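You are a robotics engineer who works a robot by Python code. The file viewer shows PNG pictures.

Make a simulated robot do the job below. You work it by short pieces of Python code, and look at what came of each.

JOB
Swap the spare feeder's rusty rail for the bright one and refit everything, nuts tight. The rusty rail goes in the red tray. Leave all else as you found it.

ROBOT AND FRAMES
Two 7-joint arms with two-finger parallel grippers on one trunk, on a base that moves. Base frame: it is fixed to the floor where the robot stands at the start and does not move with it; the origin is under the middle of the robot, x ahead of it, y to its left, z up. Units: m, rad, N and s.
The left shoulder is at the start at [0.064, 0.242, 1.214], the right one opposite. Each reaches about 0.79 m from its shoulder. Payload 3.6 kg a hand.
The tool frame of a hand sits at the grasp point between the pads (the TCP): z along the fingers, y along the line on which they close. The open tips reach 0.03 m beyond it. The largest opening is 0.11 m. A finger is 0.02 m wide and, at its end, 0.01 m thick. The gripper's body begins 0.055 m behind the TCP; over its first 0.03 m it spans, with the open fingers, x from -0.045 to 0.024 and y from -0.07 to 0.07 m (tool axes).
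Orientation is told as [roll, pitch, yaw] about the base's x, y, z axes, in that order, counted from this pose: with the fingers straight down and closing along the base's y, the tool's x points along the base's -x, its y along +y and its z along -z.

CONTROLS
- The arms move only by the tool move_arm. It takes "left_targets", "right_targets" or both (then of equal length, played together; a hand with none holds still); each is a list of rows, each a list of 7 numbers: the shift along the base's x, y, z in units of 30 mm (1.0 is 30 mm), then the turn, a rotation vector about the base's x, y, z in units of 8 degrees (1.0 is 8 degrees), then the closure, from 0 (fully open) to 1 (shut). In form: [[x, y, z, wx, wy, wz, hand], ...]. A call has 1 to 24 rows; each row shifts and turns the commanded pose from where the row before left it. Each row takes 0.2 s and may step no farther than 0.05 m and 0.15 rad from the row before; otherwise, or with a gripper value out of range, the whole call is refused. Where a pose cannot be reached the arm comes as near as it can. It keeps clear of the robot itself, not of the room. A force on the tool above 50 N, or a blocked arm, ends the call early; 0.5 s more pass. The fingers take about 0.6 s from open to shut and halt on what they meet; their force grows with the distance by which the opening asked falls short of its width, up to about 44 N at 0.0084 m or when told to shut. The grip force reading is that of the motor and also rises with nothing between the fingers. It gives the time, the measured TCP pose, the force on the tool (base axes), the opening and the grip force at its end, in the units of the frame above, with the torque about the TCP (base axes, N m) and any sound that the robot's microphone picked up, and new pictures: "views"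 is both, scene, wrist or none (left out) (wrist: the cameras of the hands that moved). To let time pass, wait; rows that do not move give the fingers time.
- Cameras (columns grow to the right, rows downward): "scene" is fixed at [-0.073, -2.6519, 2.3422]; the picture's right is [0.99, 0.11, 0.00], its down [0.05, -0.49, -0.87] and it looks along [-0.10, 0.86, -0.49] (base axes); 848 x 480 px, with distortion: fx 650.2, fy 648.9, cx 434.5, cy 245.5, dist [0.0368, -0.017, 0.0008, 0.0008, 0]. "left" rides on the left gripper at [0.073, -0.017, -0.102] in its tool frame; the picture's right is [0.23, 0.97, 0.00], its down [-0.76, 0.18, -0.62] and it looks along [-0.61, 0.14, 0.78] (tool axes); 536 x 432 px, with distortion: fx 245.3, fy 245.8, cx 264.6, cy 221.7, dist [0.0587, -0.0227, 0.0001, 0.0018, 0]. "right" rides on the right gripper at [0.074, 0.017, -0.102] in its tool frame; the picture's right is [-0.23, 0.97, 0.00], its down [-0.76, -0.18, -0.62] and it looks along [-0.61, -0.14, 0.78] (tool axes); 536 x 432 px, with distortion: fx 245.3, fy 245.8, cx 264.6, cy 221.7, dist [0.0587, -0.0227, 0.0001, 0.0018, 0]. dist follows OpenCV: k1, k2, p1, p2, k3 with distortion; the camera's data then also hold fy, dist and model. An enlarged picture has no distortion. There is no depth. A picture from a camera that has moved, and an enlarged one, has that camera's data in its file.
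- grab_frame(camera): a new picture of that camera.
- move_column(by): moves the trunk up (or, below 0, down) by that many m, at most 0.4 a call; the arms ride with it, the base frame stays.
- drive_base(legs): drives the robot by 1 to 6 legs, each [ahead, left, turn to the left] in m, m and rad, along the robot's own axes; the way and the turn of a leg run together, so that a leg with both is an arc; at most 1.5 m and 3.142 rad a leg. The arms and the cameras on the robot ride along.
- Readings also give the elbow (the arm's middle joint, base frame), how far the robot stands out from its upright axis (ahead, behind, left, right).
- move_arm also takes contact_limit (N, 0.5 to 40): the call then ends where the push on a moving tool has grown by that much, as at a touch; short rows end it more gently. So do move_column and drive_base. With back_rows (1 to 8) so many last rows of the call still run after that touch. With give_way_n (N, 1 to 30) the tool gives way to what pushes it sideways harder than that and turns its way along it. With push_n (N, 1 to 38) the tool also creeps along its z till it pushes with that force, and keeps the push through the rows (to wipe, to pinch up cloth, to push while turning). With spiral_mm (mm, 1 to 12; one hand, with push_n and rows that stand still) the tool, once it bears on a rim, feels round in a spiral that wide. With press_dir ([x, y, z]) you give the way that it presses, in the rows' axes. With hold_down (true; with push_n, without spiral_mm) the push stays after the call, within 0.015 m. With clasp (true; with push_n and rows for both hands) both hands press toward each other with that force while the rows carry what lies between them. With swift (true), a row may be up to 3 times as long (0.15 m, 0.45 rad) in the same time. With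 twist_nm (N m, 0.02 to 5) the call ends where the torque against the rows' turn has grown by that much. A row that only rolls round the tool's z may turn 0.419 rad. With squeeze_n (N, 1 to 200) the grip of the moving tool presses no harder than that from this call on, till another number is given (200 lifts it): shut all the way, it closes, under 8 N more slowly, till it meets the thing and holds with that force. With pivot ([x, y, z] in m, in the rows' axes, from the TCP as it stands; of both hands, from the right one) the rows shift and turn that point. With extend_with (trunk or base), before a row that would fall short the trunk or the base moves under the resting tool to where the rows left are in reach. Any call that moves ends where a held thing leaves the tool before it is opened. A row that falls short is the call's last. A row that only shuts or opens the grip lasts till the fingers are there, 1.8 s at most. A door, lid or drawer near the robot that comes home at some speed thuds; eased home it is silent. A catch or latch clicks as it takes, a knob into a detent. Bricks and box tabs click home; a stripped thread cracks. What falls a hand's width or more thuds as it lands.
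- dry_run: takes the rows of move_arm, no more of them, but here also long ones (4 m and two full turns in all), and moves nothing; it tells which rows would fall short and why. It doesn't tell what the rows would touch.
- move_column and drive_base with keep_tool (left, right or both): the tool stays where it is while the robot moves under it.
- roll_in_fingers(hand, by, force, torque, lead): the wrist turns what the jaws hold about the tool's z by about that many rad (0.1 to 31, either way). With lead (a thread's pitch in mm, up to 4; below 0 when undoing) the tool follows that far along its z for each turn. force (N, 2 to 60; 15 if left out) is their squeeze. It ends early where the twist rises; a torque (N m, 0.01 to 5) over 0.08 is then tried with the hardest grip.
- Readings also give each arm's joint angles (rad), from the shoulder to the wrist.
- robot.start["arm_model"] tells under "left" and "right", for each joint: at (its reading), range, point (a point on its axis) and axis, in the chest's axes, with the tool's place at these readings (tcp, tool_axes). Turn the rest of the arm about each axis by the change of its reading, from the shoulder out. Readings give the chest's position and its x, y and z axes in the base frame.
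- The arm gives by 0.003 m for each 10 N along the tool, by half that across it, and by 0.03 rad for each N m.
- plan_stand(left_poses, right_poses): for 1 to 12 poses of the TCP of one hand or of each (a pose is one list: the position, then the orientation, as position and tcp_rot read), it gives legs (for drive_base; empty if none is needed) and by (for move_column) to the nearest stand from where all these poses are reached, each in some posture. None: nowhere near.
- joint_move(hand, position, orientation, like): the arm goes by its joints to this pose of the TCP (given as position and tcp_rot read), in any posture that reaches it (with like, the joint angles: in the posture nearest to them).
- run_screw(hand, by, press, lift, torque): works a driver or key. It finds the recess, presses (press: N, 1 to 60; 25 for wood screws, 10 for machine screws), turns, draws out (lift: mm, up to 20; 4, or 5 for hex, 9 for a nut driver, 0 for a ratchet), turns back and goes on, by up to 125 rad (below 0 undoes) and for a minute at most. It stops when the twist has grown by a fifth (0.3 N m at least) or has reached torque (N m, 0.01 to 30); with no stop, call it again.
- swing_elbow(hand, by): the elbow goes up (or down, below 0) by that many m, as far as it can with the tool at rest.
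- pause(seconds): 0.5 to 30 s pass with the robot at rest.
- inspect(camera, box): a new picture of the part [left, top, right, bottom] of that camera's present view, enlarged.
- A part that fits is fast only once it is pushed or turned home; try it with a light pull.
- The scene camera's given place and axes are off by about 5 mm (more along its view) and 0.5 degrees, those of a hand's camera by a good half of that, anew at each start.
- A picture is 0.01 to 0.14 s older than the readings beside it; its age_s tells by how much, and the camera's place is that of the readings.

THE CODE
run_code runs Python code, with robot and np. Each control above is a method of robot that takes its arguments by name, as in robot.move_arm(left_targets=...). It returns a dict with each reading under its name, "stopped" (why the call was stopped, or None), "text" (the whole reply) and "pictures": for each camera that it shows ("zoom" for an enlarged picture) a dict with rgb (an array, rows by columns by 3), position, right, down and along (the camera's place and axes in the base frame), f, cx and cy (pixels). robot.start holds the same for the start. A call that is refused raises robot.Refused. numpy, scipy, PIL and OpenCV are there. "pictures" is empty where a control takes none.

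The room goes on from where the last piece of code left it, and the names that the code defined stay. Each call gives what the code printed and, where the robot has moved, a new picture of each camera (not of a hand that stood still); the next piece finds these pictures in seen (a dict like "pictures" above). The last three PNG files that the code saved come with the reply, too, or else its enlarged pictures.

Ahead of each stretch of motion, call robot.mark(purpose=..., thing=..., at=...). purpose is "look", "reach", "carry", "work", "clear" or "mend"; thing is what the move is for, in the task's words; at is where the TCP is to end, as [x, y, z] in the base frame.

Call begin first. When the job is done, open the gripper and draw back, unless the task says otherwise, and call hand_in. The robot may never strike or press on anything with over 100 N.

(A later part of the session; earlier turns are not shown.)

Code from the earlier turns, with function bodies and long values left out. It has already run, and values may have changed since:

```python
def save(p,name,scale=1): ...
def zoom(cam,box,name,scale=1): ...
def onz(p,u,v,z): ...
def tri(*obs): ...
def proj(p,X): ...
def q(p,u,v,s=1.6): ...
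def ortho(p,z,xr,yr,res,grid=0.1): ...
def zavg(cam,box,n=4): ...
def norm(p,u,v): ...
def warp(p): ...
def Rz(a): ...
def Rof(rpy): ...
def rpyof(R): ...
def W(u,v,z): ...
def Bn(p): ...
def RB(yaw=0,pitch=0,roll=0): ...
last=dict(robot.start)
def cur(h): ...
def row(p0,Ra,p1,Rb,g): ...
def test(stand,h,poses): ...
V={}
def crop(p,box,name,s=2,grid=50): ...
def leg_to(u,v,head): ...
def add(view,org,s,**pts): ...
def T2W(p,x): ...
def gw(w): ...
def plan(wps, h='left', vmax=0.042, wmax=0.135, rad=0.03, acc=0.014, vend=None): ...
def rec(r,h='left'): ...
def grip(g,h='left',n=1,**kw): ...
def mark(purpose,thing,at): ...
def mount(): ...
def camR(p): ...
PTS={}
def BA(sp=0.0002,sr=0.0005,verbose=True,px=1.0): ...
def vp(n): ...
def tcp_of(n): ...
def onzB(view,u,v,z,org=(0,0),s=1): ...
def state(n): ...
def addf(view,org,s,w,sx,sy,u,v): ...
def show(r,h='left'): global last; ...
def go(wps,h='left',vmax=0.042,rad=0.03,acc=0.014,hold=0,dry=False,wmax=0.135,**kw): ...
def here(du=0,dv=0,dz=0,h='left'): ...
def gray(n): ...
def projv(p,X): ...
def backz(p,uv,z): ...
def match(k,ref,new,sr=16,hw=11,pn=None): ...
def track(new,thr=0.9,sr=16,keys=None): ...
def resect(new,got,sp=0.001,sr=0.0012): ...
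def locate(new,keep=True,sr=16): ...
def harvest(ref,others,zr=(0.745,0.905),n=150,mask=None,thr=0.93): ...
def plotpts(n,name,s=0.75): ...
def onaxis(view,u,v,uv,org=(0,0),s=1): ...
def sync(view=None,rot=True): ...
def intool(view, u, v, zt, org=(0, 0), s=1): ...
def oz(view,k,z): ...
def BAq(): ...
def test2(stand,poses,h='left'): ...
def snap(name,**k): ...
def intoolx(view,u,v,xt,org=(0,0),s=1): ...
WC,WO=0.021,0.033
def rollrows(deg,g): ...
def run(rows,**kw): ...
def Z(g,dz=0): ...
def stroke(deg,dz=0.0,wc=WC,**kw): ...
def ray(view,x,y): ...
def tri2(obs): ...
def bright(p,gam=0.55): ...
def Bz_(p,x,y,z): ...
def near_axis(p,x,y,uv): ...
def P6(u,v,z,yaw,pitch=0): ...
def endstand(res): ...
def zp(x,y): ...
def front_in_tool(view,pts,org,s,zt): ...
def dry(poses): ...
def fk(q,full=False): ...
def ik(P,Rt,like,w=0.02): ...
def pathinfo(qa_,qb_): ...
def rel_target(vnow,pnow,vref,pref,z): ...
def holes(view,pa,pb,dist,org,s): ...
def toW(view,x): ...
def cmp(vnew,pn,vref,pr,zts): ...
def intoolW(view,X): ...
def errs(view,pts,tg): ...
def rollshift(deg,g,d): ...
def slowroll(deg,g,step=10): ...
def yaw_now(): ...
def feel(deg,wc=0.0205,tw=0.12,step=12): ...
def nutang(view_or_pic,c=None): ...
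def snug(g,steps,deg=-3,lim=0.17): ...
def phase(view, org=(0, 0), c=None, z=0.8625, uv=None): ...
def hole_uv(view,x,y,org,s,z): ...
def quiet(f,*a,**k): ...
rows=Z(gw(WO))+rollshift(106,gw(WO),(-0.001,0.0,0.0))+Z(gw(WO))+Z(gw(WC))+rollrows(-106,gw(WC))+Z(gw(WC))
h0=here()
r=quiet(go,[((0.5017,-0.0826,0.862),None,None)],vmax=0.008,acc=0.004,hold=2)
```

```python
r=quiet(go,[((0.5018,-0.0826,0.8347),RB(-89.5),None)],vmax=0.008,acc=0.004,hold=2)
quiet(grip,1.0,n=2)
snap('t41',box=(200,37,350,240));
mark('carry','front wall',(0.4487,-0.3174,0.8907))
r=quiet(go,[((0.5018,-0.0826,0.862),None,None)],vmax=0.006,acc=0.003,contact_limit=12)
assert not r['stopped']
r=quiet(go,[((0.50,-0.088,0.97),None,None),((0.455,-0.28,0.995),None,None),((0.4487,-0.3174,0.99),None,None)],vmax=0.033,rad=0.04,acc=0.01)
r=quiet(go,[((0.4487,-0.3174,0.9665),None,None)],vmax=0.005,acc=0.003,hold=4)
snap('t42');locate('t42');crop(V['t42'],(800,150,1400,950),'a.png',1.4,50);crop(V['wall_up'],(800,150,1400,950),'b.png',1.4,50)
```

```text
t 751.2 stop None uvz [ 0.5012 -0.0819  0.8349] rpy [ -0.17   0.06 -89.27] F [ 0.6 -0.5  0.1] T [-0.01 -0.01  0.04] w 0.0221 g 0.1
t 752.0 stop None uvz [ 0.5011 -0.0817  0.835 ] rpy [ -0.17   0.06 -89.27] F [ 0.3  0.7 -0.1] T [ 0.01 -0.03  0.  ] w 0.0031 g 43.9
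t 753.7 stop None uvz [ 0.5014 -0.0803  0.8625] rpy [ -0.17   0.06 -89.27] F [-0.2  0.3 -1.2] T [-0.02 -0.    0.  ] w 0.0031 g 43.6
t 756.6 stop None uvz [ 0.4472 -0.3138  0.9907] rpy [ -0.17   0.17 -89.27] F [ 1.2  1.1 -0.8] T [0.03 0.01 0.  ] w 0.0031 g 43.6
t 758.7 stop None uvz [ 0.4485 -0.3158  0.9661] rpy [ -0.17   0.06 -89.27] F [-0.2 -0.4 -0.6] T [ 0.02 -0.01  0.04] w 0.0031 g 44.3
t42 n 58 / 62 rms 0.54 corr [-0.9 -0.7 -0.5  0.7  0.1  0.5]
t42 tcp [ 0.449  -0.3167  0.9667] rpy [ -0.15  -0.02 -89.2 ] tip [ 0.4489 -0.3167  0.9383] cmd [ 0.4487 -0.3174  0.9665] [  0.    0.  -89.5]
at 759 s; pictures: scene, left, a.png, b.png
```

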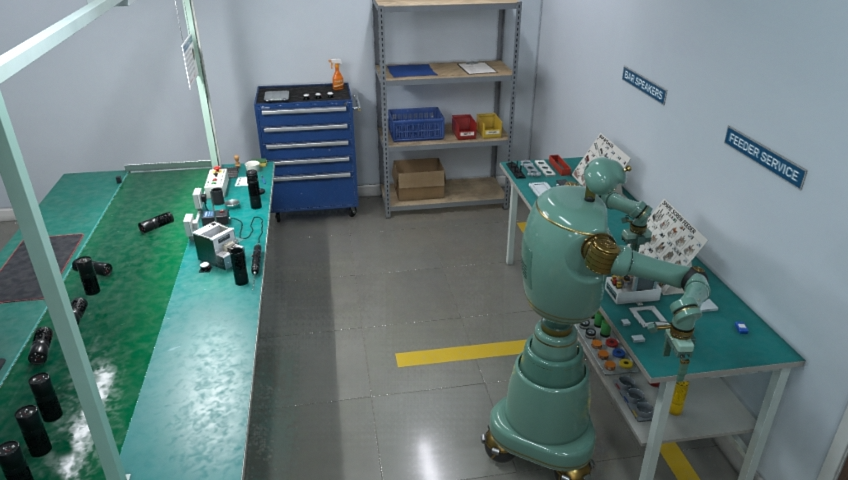

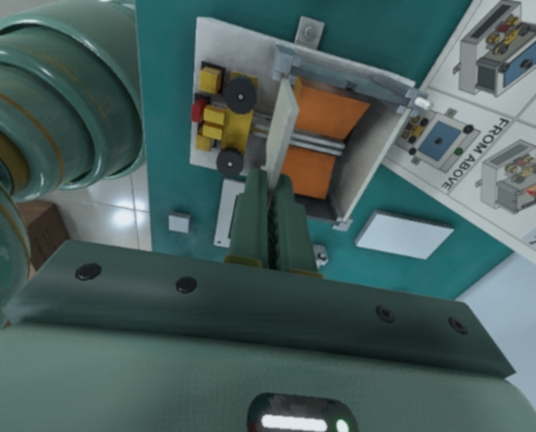

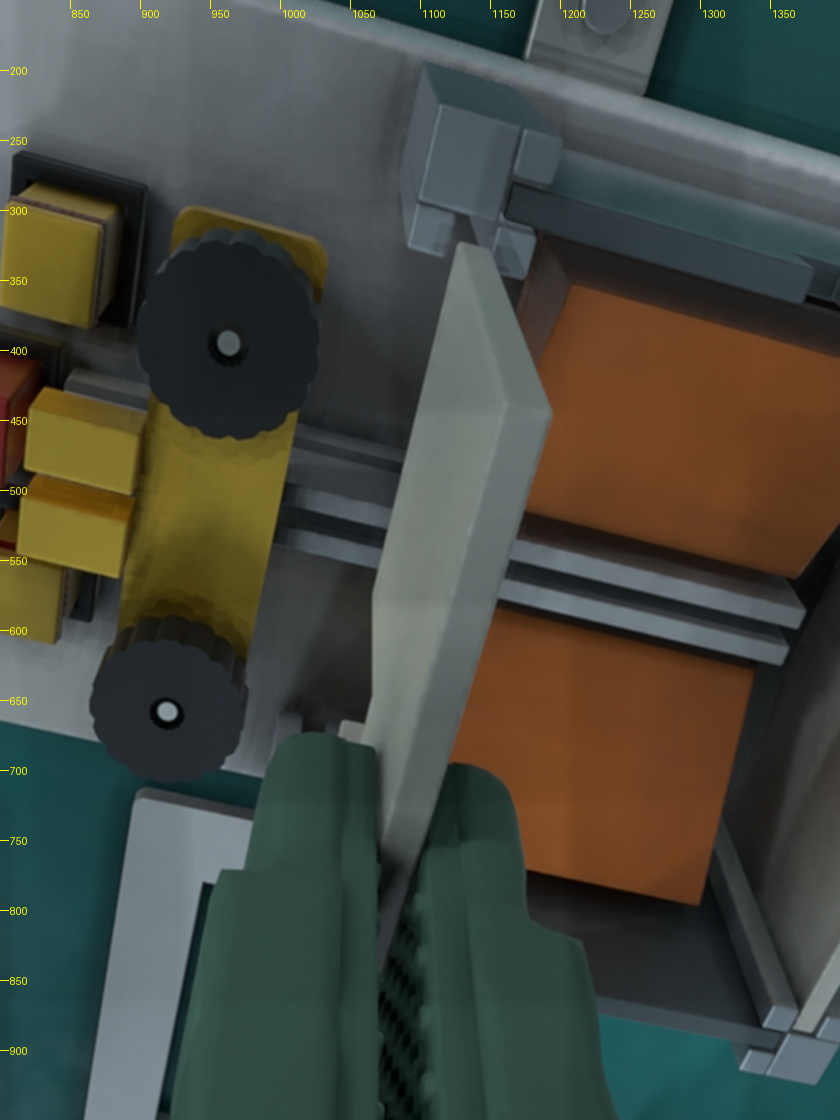

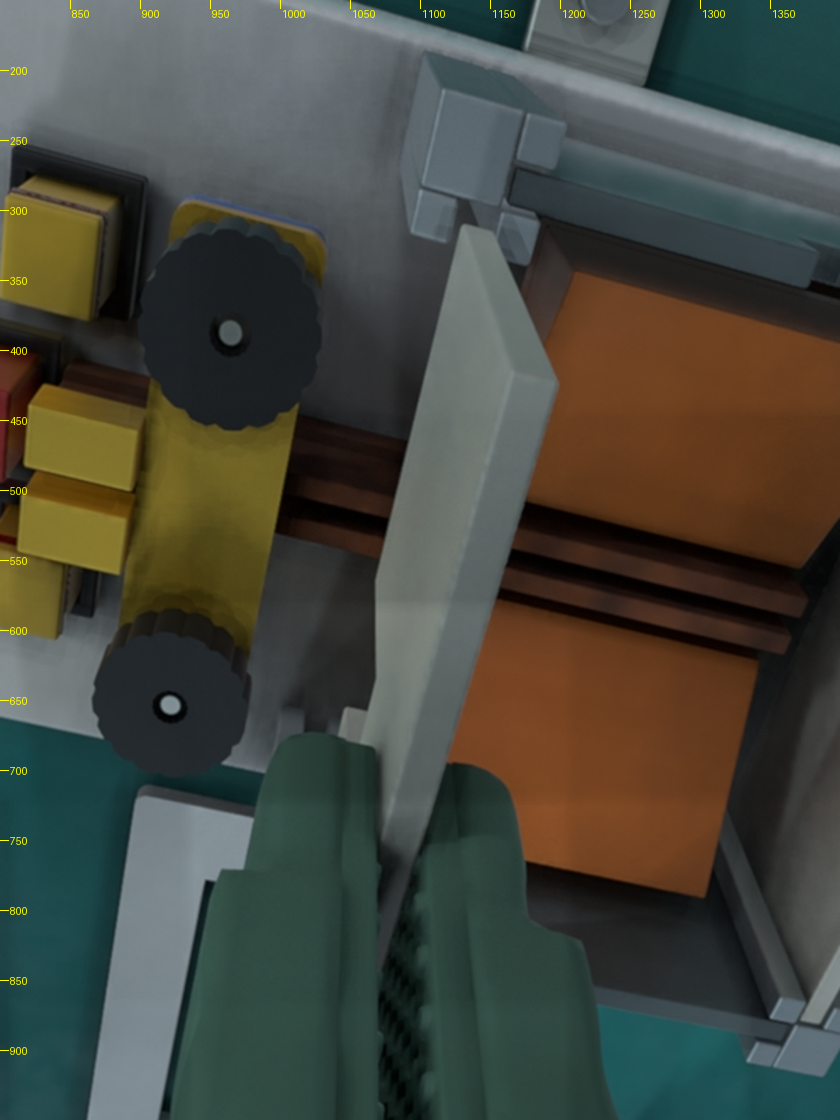

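```python
o=(800,150);s=1.4
print({k:PTS[k].round(4).tolist() for k in PTS if k.startswith(('pFL','pFR'))})
for vw,b1,b2,t1,t2,nf in (('t42',(459,241),(488,248),(506,402),(552,413),(340,721)),('wall_up',(462,224),(492,232),(513,373),(559,384),(342,708))):
    B=[intool(vw,*p,0.0804,o,s) for p in (b1,b2)];T=[intool(vw,*p,0.0104,o,s) for p in (t1,t2)];N=intool(vw,*nf,0.0804,o,s)
    print(vw,'B',B,'T',T,'N',N)
    print('   near bottom',toW(vw,np.mean(B,0)),'far bottom',toW(vw,np.mean(B,0)*[1,0,1]-[0.104,0,0]+[0,np.mean(B,0)[1],0]))
    if vw=='wall_up': print('   seated',toW('wall_grip',np.mean(B,0)),toW('wall_grip',np.mean(B,0)-[0.104,0,0]))
    else: WB=np.mean(B,0)
print('groove L',[onzB('t42',x,y,0.881,o,s) for x,y in ((454,213),(497,224),(445,255),(491,270))])
crop(V['t42'],(1060,220,1240,400),'a.png',6,20)
```

```text
{'pFL1': [0.4411, -0.2562, 0.8803], 'pFL2': [0.4412, -0.2658, 0.8805], 'pFL3': [0.4413, -0.2707, 0.8806], 'pFL4': [0.4457, -0.2706, 0.8807], 'pFL5': [0.4511, -0.2707, 0.88], 'pFL6': [0.4559, -0.2706, 0.8805], 'pFL7': [0.4557, -0.256, 0.8803], 'pFL8': [0.4558, -0.2606, 0.8805], 'pFR3': [0.4418, -0.366, 0.8807], 'pFR4': [0.4463, -0.3654, 0.8805], 'pFR5': [0.4522, -0.3652, 0.8817]}
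t42 B [array([ 0.0489, -0.0016,  0.0804]), array([0.049 , 0.0019, 0.0804])] T [array([ 0.0487, -0.0015,  0.0104]), array([0.0488, 0.0021, 0.0104])] N [-0.013  -0.0019  0.0804]
   near bottom [ 0.4482 -0.2678  0.8863] far bottom [ 0.4497 -0.3718  0.8863]
wall_up B [array([ 0.0506, -0.0017,  0.0804]), array([0.0506, 0.0018, 0.0804])] T [array([ 0.0508, -0.0016,  0.0104]), array([0.0509, 0.002 , 0.0104])] N [-0.0109 -0.0021  0.0804]
   near bottom [ 0.4482 -0.2676  0.8864] far bottom [ 0.4491 -0.3716  0.8861]
   seated [ 0.4485 -0.2666  0.8105] [ 0.4493 -0.3705  0.8102]
groove L [array([ 0.4456, -0.2659,  0.881 ]), array([ 0.4508, -0.2658,  0.881 ]), array([ 0.4458, -0.2704,  0.881 ]), array([ 0.4516, -0.2706,  0.881 ])]
at 759 s; pictures: a.png
```

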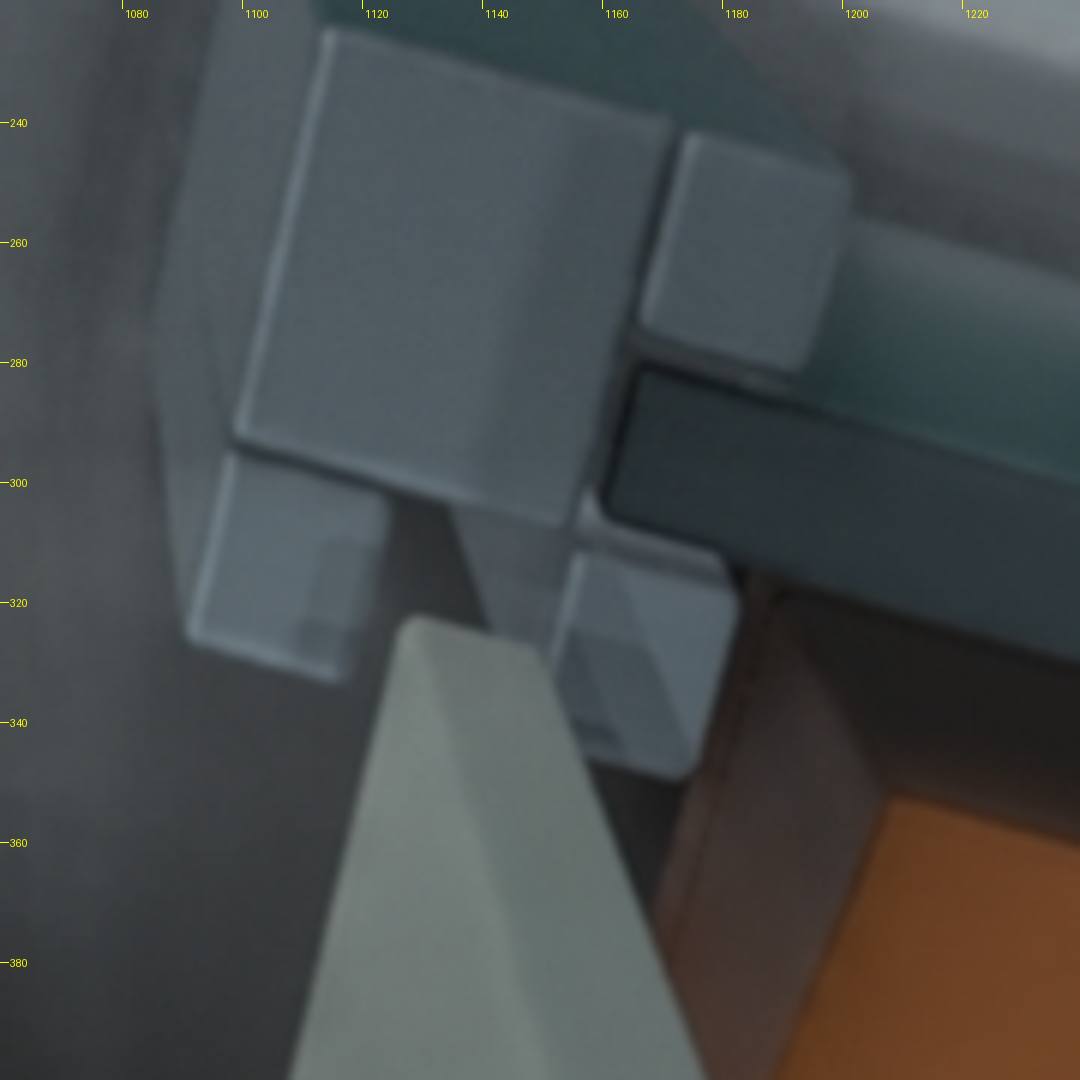

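```python
h0=here()
r=quiet(go,[((h0[0],h0[1]+0.0013,h0[2]-0.0032),RB(-89.7,0,0.05),None)],vmax=0.0012,acc=0.0012,hold=3)
snap('t43');locate('t43');print(toW('t43',WB),toW('t43',WB-[0.104,0,0]));crop(V['t43'],(1060,220,1240,400),'a.png',5,20)
```

```text
t 760.2 stop None uvz [ 0.4478 -0.3136  0.962 ] rpy [ -0.17   0.06 -89.27] F [-0.3 -0.6 -0.5] T [-0.01  0.    0.02] w 0.0031 g 44.2
t43 n 56 / 60 rms 0.62 corr [-0.3 -0.3  0.8  0.1 -1.5  0.1]
t43 tcp [ 0.4486 -0.3149  0.963 ] rpy [ -0.16  -0.   -89.19] tip [ 0.4485 -0.3149  0.9346] cmd [ 0.4487 -0.3161  0.9633] [  0.05   0.   -89.7 ]
[ 0.4478 -0.266   0.8825] [ 0.4493 -0.37    0.8826]
at 760 s; pictures: scene, left, a.png
```

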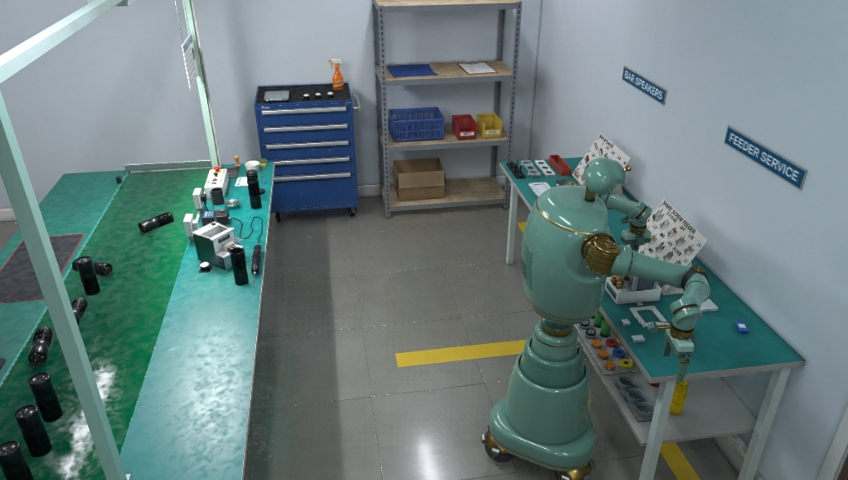

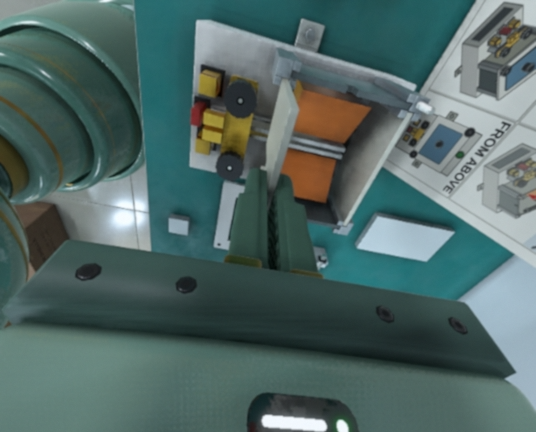

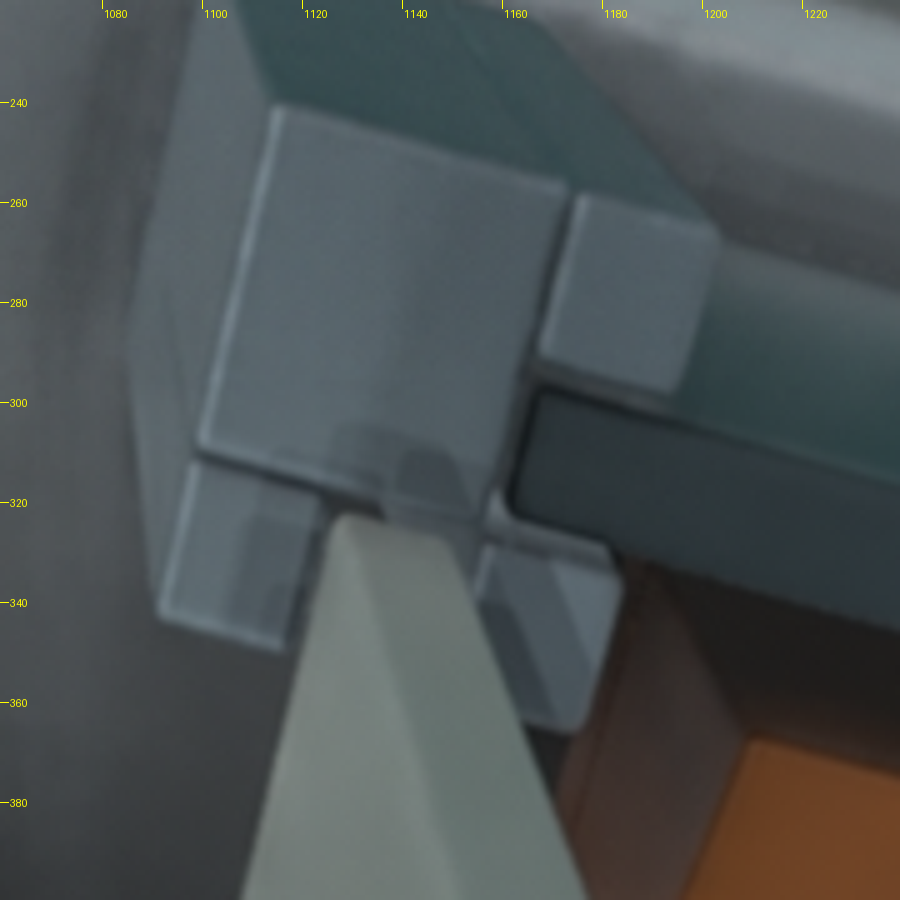

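```python
h0=here()
r=quiet(go,[((h0[0]+0.0004,h0[1]-0.0006,h0[2]-0.0005),None,None),((h0[0]+0.0004,h0[1]-0.0006,0.8885),None,None)],vmax=0.0045,acc=0.0009,rad=0.0003,contact_limit=7)
snap('t44');locate('t44');print(toW('t44',WB),toW('t44',WB-[0.104,0,0]));crop(V['t44'],(800,150,1400,950),'a.png',1.4,50);crop(V['wall_grip'],(800,150,1400,950),'b.png',1.4,50)
```

```text
t 764.8 stop None uvz [ 0.4475 -0.3153  0.8902] rpy [ -0.17  -0.06 -89.38] F [-1.2  1.   3.8] T [ 0.05  0.05 -0.02] w 0.0031 g 43.6
t44 n 31 / 38 rms 0.99 corr [-0.3 -0.1 -0.1  1.3  0.3 -1.8]
t44 tcp [ 0.4488 -0.3159  0.8899] rpy [ -0.17  -0.04 -89.31] tip [ 0.4488 -0.3159  0.8615] cmd [ 0.4491 -0.3167  0.8885] [  0.05   0.   -89.7 ]
[ 0.4481 -0.267   0.8095] [ 0.4494 -0.371   0.8096]
at 765 s; pictures: scene, left, a.png, b.png
```

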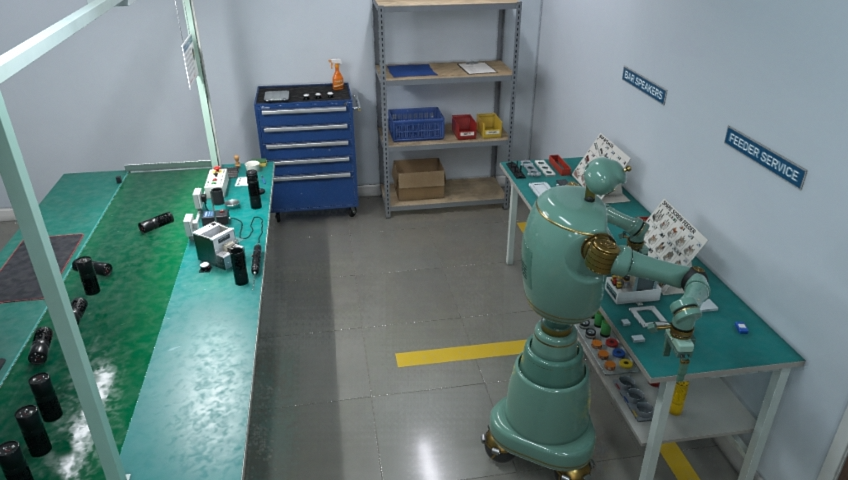

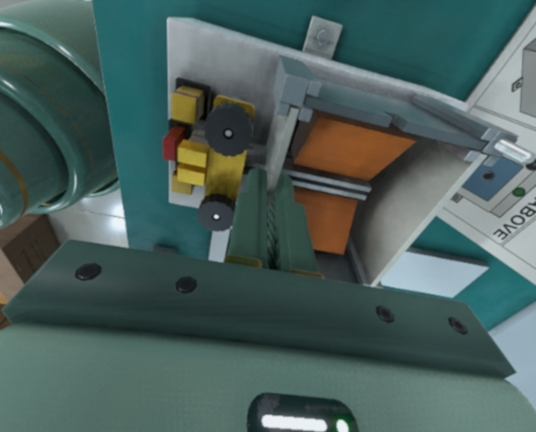

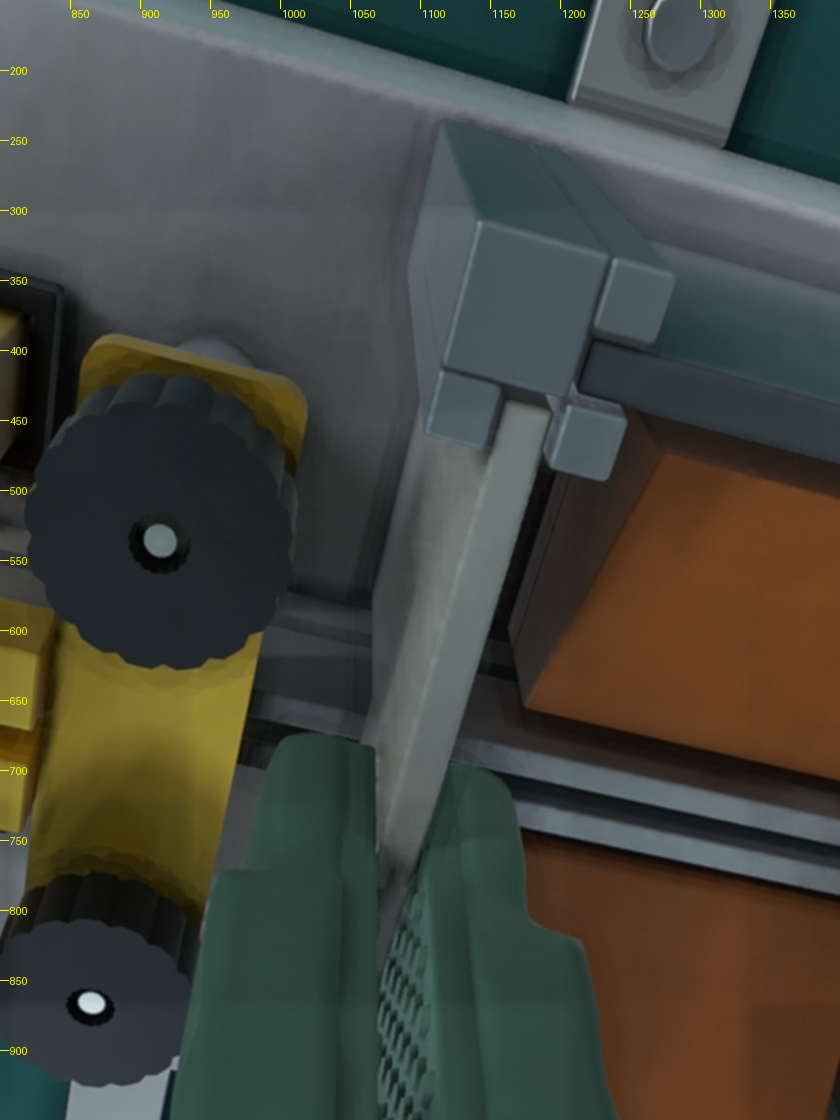

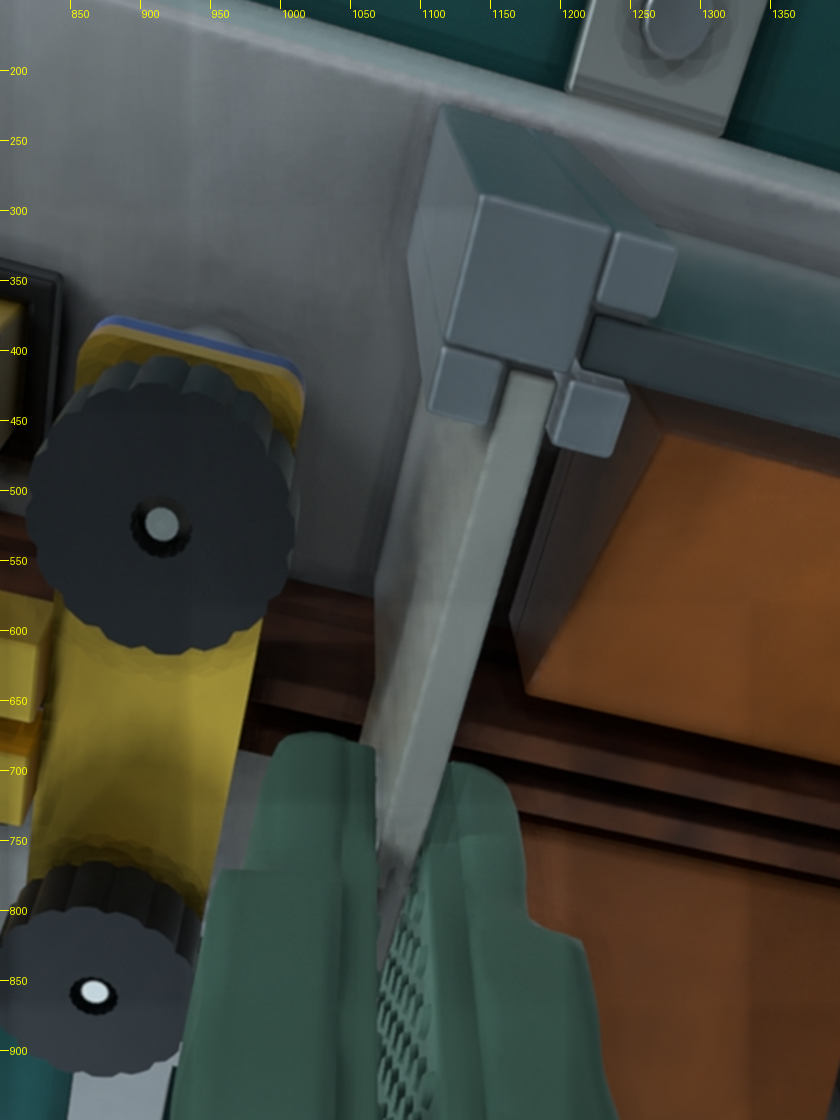

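```python
mark('clear','front wall',(0.449,-0.3167,0.935))
quiet(grip,gw(0.022),n=2)
mark('reach','brush',(0.590,-0.5568,0.811))
h0=here()
r=quiet(go,[((h0[0],h0[1],0.94),None,None),((0.54,-0.46,0.945),RB(-89.2),gw(0.026)),((0.590,-0.5568,0.90),RB(-89.1),None),((0.590,-0.5568,0.865),None,None)],vmax=0.038,rad=0.025)
r=quiet(go,[((0.590,-0.5568,0.843),None,None)],vmax=0.008,acc=0.004,hold=2)
snap('t45');locate('t45');crop(V['t45'],(750,50,1450,1000),'a.png',1.2,50);crop(V['brush_down'],(750,50,1450,1000),'b.png',1.2,50);crop(V['brush_up'],(750,50,1450,1000),'c.png',1.2,50);state('brush_down');state('brush_grip');state('brush_up')
```

```text
t 766.0 stop None uvz [ 0.4479 -0.3156  0.89  ] rpy [ -0.17  -0.06 -89.38] F [-0.3 -0.4  0.1] T [-0.01  0.01  0.02] w 0.0224 g 0.2
t 768.8 stop None uvz [ 0.5886 -0.5567  0.8654] rpy [ -0.06  -0.23 -88.81] F [-1.1  0.  -0.1] T [ 0.04 -0.    0.01] w 0.0261 g 0.0
t 770.3 stop None uvz [ 0.5888 -0.5559  0.8428] rpy [  0.    -0.23 -88.81] F [-0.7 -0.6  0.4] T [-0.01  0.    0.  ] w 0.0261 g 0.1
t45 n 9 / 10 rms 0.93 corr [-0.3 -0.1  1.1 -0.  -0.2 -0.4]
t45 tcp [ 0.5899 -0.5567  0.8431] rpy [ -0.01  -0.25 -88.81] tip [ 0.5899 -0.5568  0.8147] cmd [ 0.59   -0.5568  0.843 ] [  0.    0.  -89.1]
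brush_down tcp [ 0.5903 -0.558   0.8104] rpy [ -0.14  -0.31 -88.95] tip [ 0.5903 -0.5581  0.782 ] cmd [ 0.59   -0.5568  0.843 ] [  0.    0.  -89.1]
brush_grip tcp [ 0.4936 -0.3172  0.8943] rpy [ -0.11   0.07 -89.24] tip [ 0.4935 -0.3171  0.8659] cmd [ 0.59   -0.5568  0.843 ] [  0.    0.  -89.1]
brush_up tcp [ 0.4935 -0.3171  0.9105] rpy [ -0.09   0.08 -89.23] tip [ 0.4934 -0.317   0.8822] cmd [ 0.59   -0.5568  0.843 ] [  0.    0.  -89.1]
at 770 s; pictures: scene, left, a.png, b.png, c.png
```

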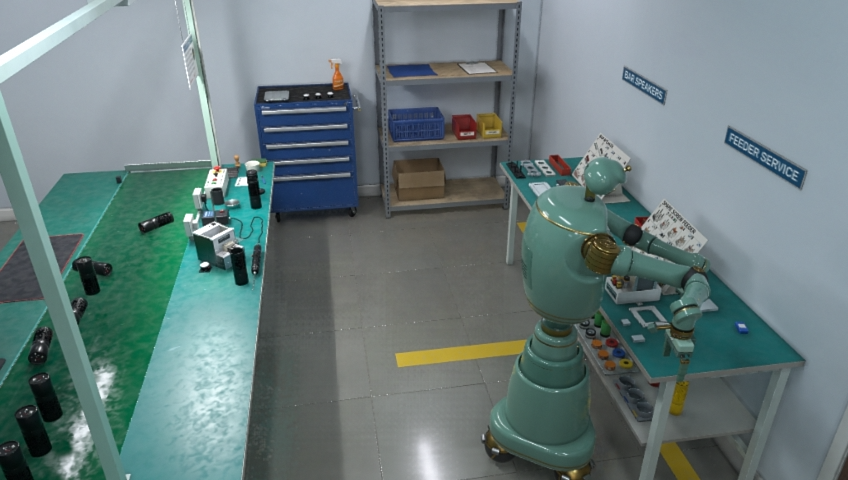

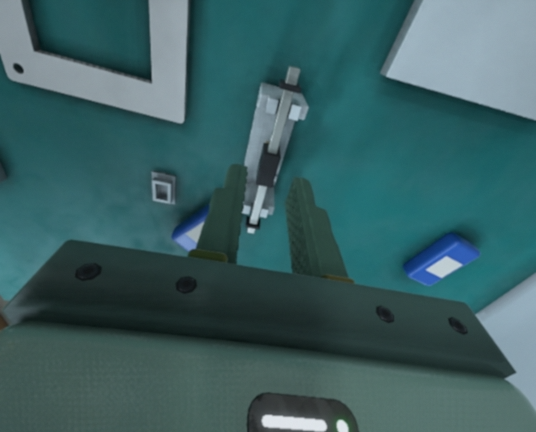

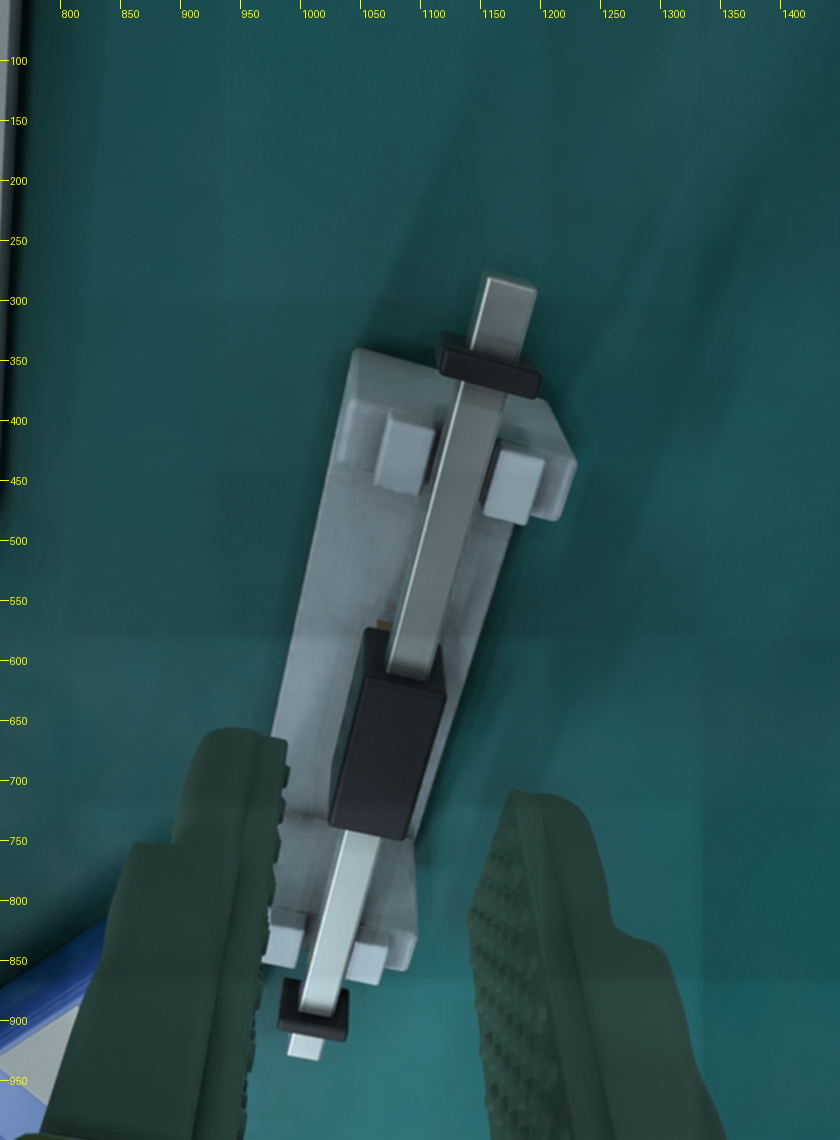

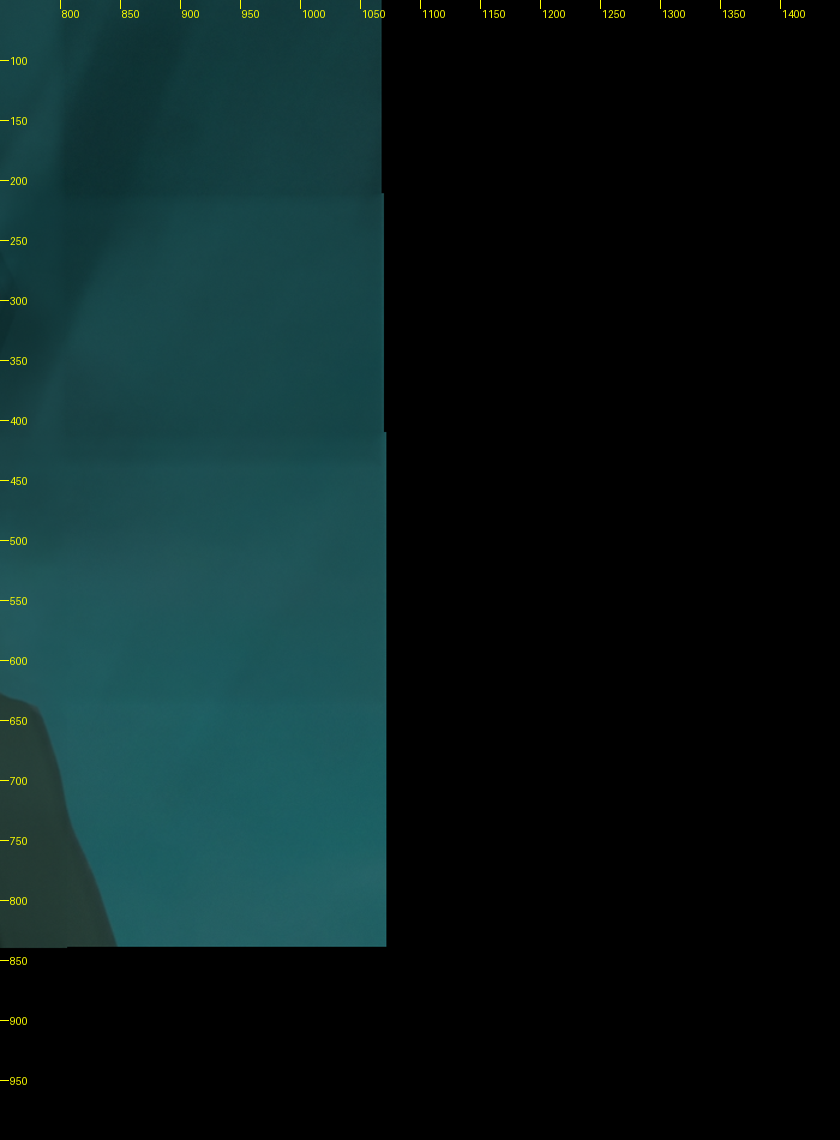

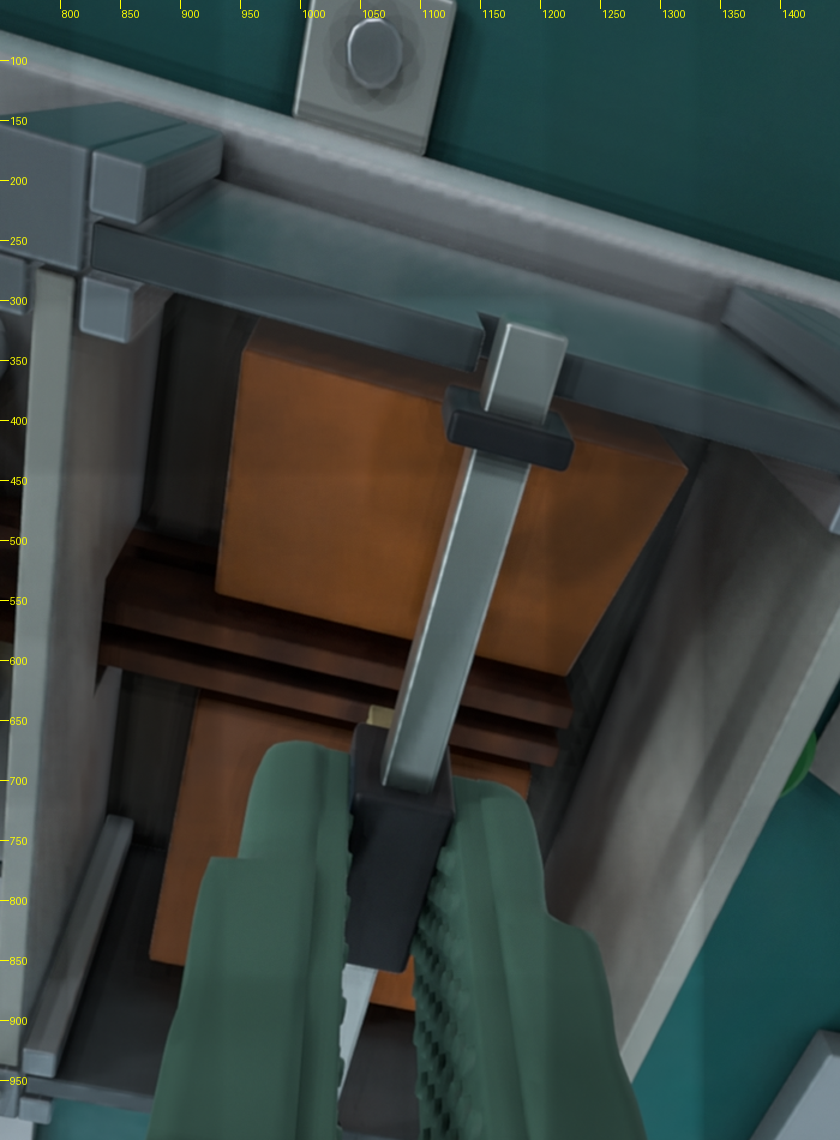

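```python
r=quiet(go,[((0.5901,-0.5571,0.8107),RB(-89.15,0.1,0),None)],vmax=0.008,acc=0.004,hold=2)
quiet(grip,1.0,n=2,squeeze_n=30)
mark('carry','brush',(0.4935,-0.3172,0.8945))
h0=here()
r=quiet(go,[((h0[0],h0[1],0.835),None,None)],vmax=0.006,acc=0.003,contact_limit=10)
assert not r['stopped']
r=quiet(go,[((h0[0]-0.003,h0[1]+0.006,0.95),None,None),((0.51,-0.36,0.975),RB(-89.35),None),((0.4935,-0.3172,0.965),None,None),((0.4935,-0.3172,0.94),None,None)],vmax=0.033,rad=0.03,acc=0.01)
r=quiet(go,[((0.4935,-0.3172,0.9125),None,None)],vmax=0.005,acc=0.003,hold=4)
snap('t46');locate('t46');crop(V['t46'],(950,250,1350,950),'a.png',1.6,50);crop(V['brush_up'],(950,250,1350,950),'b.png',1.6,50);crop(V['brush_grip'],(950,250,1350,950),'c.png',1.6,50)
```

```text
t 772.0 stop None uvz [ 0.5894 -0.5545  0.8123] rpy [  0.    -0.23 -88.81] F [ 0.1 -0.3  1.2] T [ 0.01  0.03 -0.02] w 0.0261 g 0.0
t 773.4 stop None uvz [ 0.5894 -0.5547  0.8123] rpy [ -0.06   0.11 -88.81] F [ 1.2 -0.9  0.6] T [-0.    0.02 -0.01] w 0.0107 g 25.9
t 775.0 stop None uvz [ 0.5879 -0.5561  0.8359] rpy [ -0.06   0.   -88.81] F [ 0.5  0.7 -0.2] T [ 0.    0.   -0.02] w 0.0107 g 26.0
t 778.4 stop None uvz [ 0.4926 -0.3168  0.9413] rpy [ -0.06   0.11 -88.81] F [ 0.1 -0.4  0. ] T [ 0.   -0.02  0.02] w 0.0107 g 25.7
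t 780.7 stop None uvz [ 0.4924 -0.3171  0.9133] rpy [ -0.06   0.11 -88.81] F [-0.7 -0.2 -0.7] T [0.02 0.01 0.01] w 0.0107 g 25.6
t46 n 58 / 62 rms 0.67 corr [-0.4 -0.8  0.6 -0.7 -0.1 -2.5]
t46 tcp [ 0.494  -0.3169  0.9127] rpy [ -0.01   0.06 -88.85] tip [ 0.494  -0.3168  0.8843] cmd [ 0.4935 -0.3172  0.9125] [  0.     0.   -89.35]
at 781 s; pictures: scene, left, a.png, b.png, c.png
```

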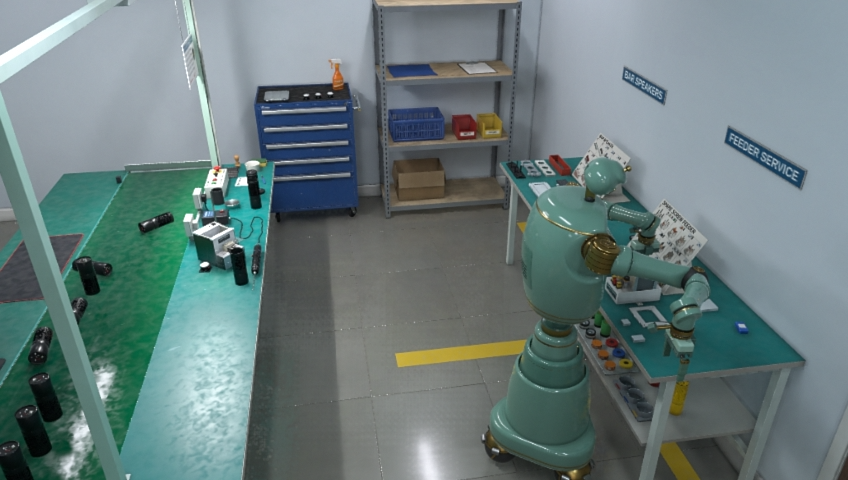

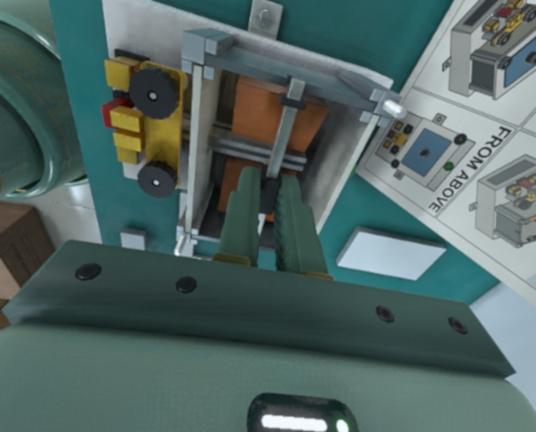

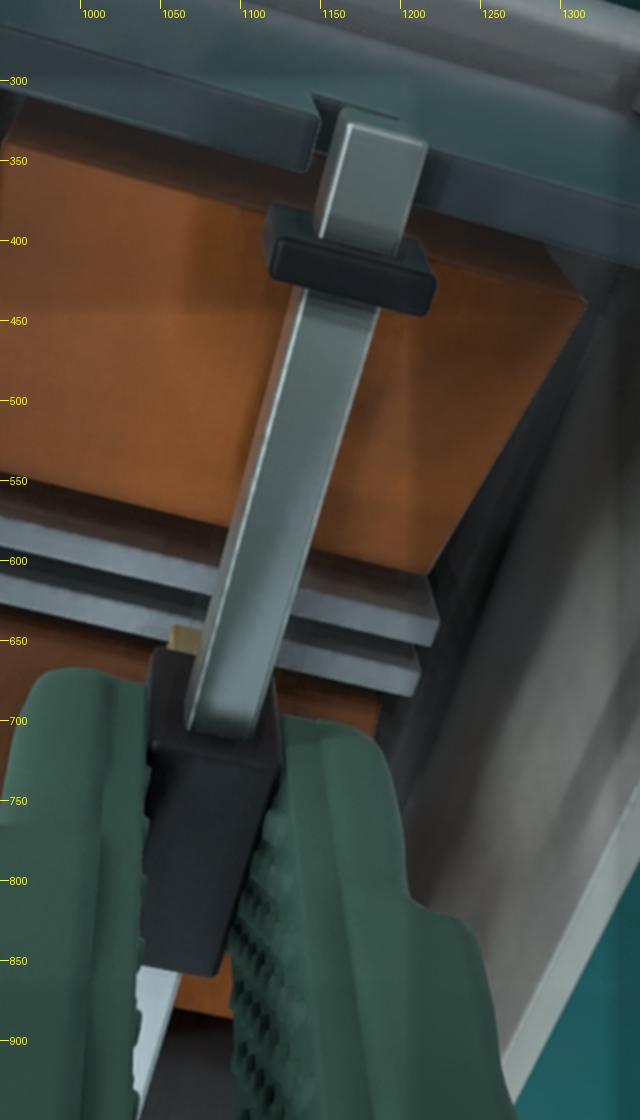

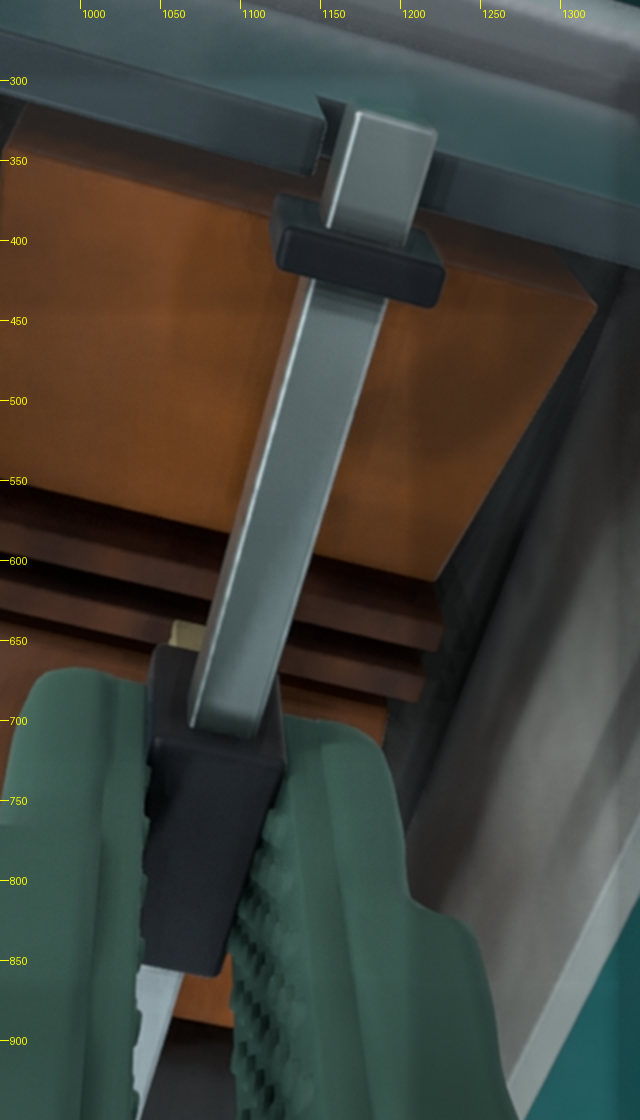

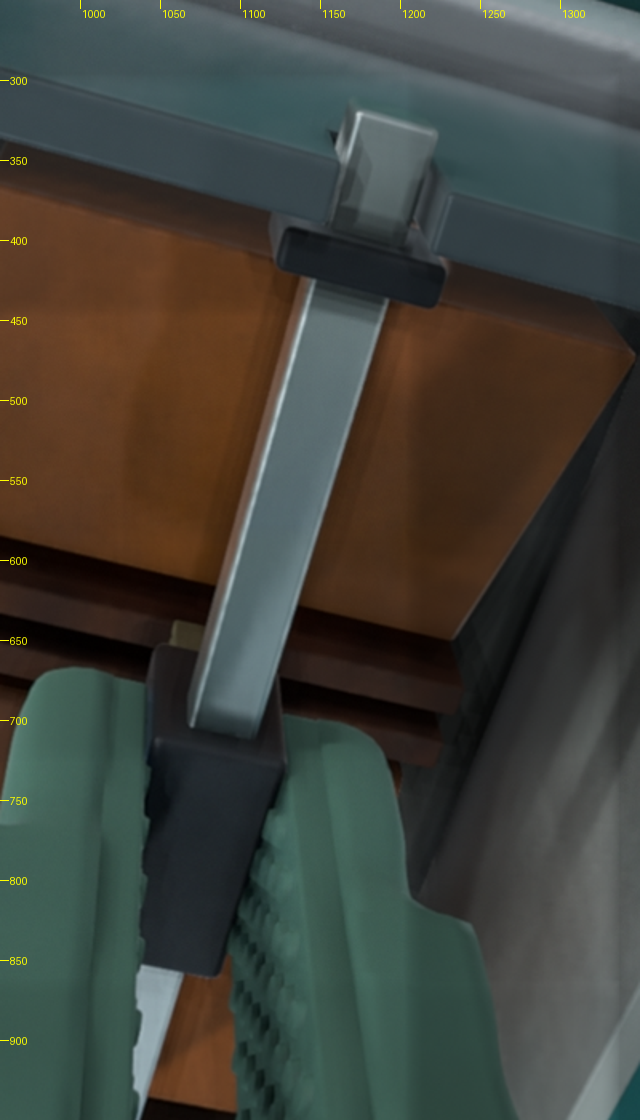

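```python
o=(950,250);s=1.6
pn=[(349,123),(428,143),(277,238),(437,280),(426,316),(270,276),(217,976),(281,763),(172,626),(141,966)]
pr=[(358,112),(437,130),(285,227),(446,268),(434,307),(278,267),(219,976),(285,763),(174,621),(141,965)]
zts=[0.017,0.017,0.014,0.014,0.014,0.014,0.010,0.010,0.045,0.017]
d,e=cmp('t46',pn,'brush_up',pr,zts);print(d,e)
ends=[np.array([0.057,0,0.02]),np.array([-0.057,0,0.02])]
for x in ends: print('now',toW('t46',x+d),'seated',toW('brush_grip',x))
print([k for k in PTS if 'not' in k.lower() or k.startswith('n')],{k:PTS[k].round(4).tolist() for k in PTS if k.lower().startswith('not') or k.startswith('nt')})
print('notch L',[onzB('brush_grip',x,y,0.880,o,s) for x,y in ((341,163),(448,192),(328,219),(436,251))],'shaft',[onzB('brush_grip',x,y,0.8773,o,s) for x,y in ((358,112),(437,130))],'collar',[onzB('brush_grip',x,y,0.8803,o,s) for x,y in ((285,227),(446,268))])
```

```text
[-0.001  -0.0001  0.0013] 0.00027105274963476586
now [ 0.4928 -0.2609  0.8915] seated [ 0.4928 -0.2601  0.8744]
now [ 0.4951 -0.3748  0.8914] seated [ 0.4943 -0.3741  0.8742]
['nutA', 'nutB', 'notchLF', 'notchLR', 'notchRR'] {'notchLF': [0.4893, -0.261, 0.8802], 'notchLR': [0.497, -0.2612, 0.8804], 'notchRR': [0.4979, -0.3749, 0.8794]}
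notch L [array([ 0.4896, -0.2613,  0.88  ]), array([ 0.497 , -0.2612,  0.88  ]), array([ 0.4898, -0.2647,  0.88  ]), array([ 0.4975, -0.2648,  0.88  ])] shaft [array([ 0.4902, -0.2586,  0.8773]), array([ 0.4955, -0.2583,  0.8773])] collar [array([ 0.4871, -0.2658,  0.8803]), array([ 0.4984, -0.2656,  0.8803])]
at 781 s; pictures: none, as the robot has not moved
```

```python
h0=here()
r=quiet(go,[((h0[0]-0.0002,h0[1]+0.0006,h0[2]-0.003),RB(-90.1),None)],vmax=0.0012,acc=0.0012,hold=3)
snap('t47');locate('t47')
for x in ends: print('now',toW('t47',x+d))
DBR=d.copy()
```

```text
t 782.0 stop None uvz [ 0.4922 -0.315   0.9101] rpy [ -0.06   0.06 -89.38] F [ 0.   0.4 -0.4] T [ 0.01 -0.   -0.01] w 0.0107 g 25.8
t47 n 57 / 61 rms 0.7 corr [-0.5  0.5 -0.3 -0.8 -0.6 -0.1]
t47 tcp [ 0.4928 -0.3157  0.9104] rpy [ -0.04   0.07 -89.35] tip [ 0.4928 -0.3156  0.882 ] cmd [ 0.4933 -0.3166  0.9095] [  0.    0.  -90.1]
now [ 0.4921 -0.2596  0.8891]
now [ 0.4934 -0.3736  0.889 ]
at 782 s; pictures: scene, 2364_zoom.png, 2365_zoom.png, 2366_zoom.png
```

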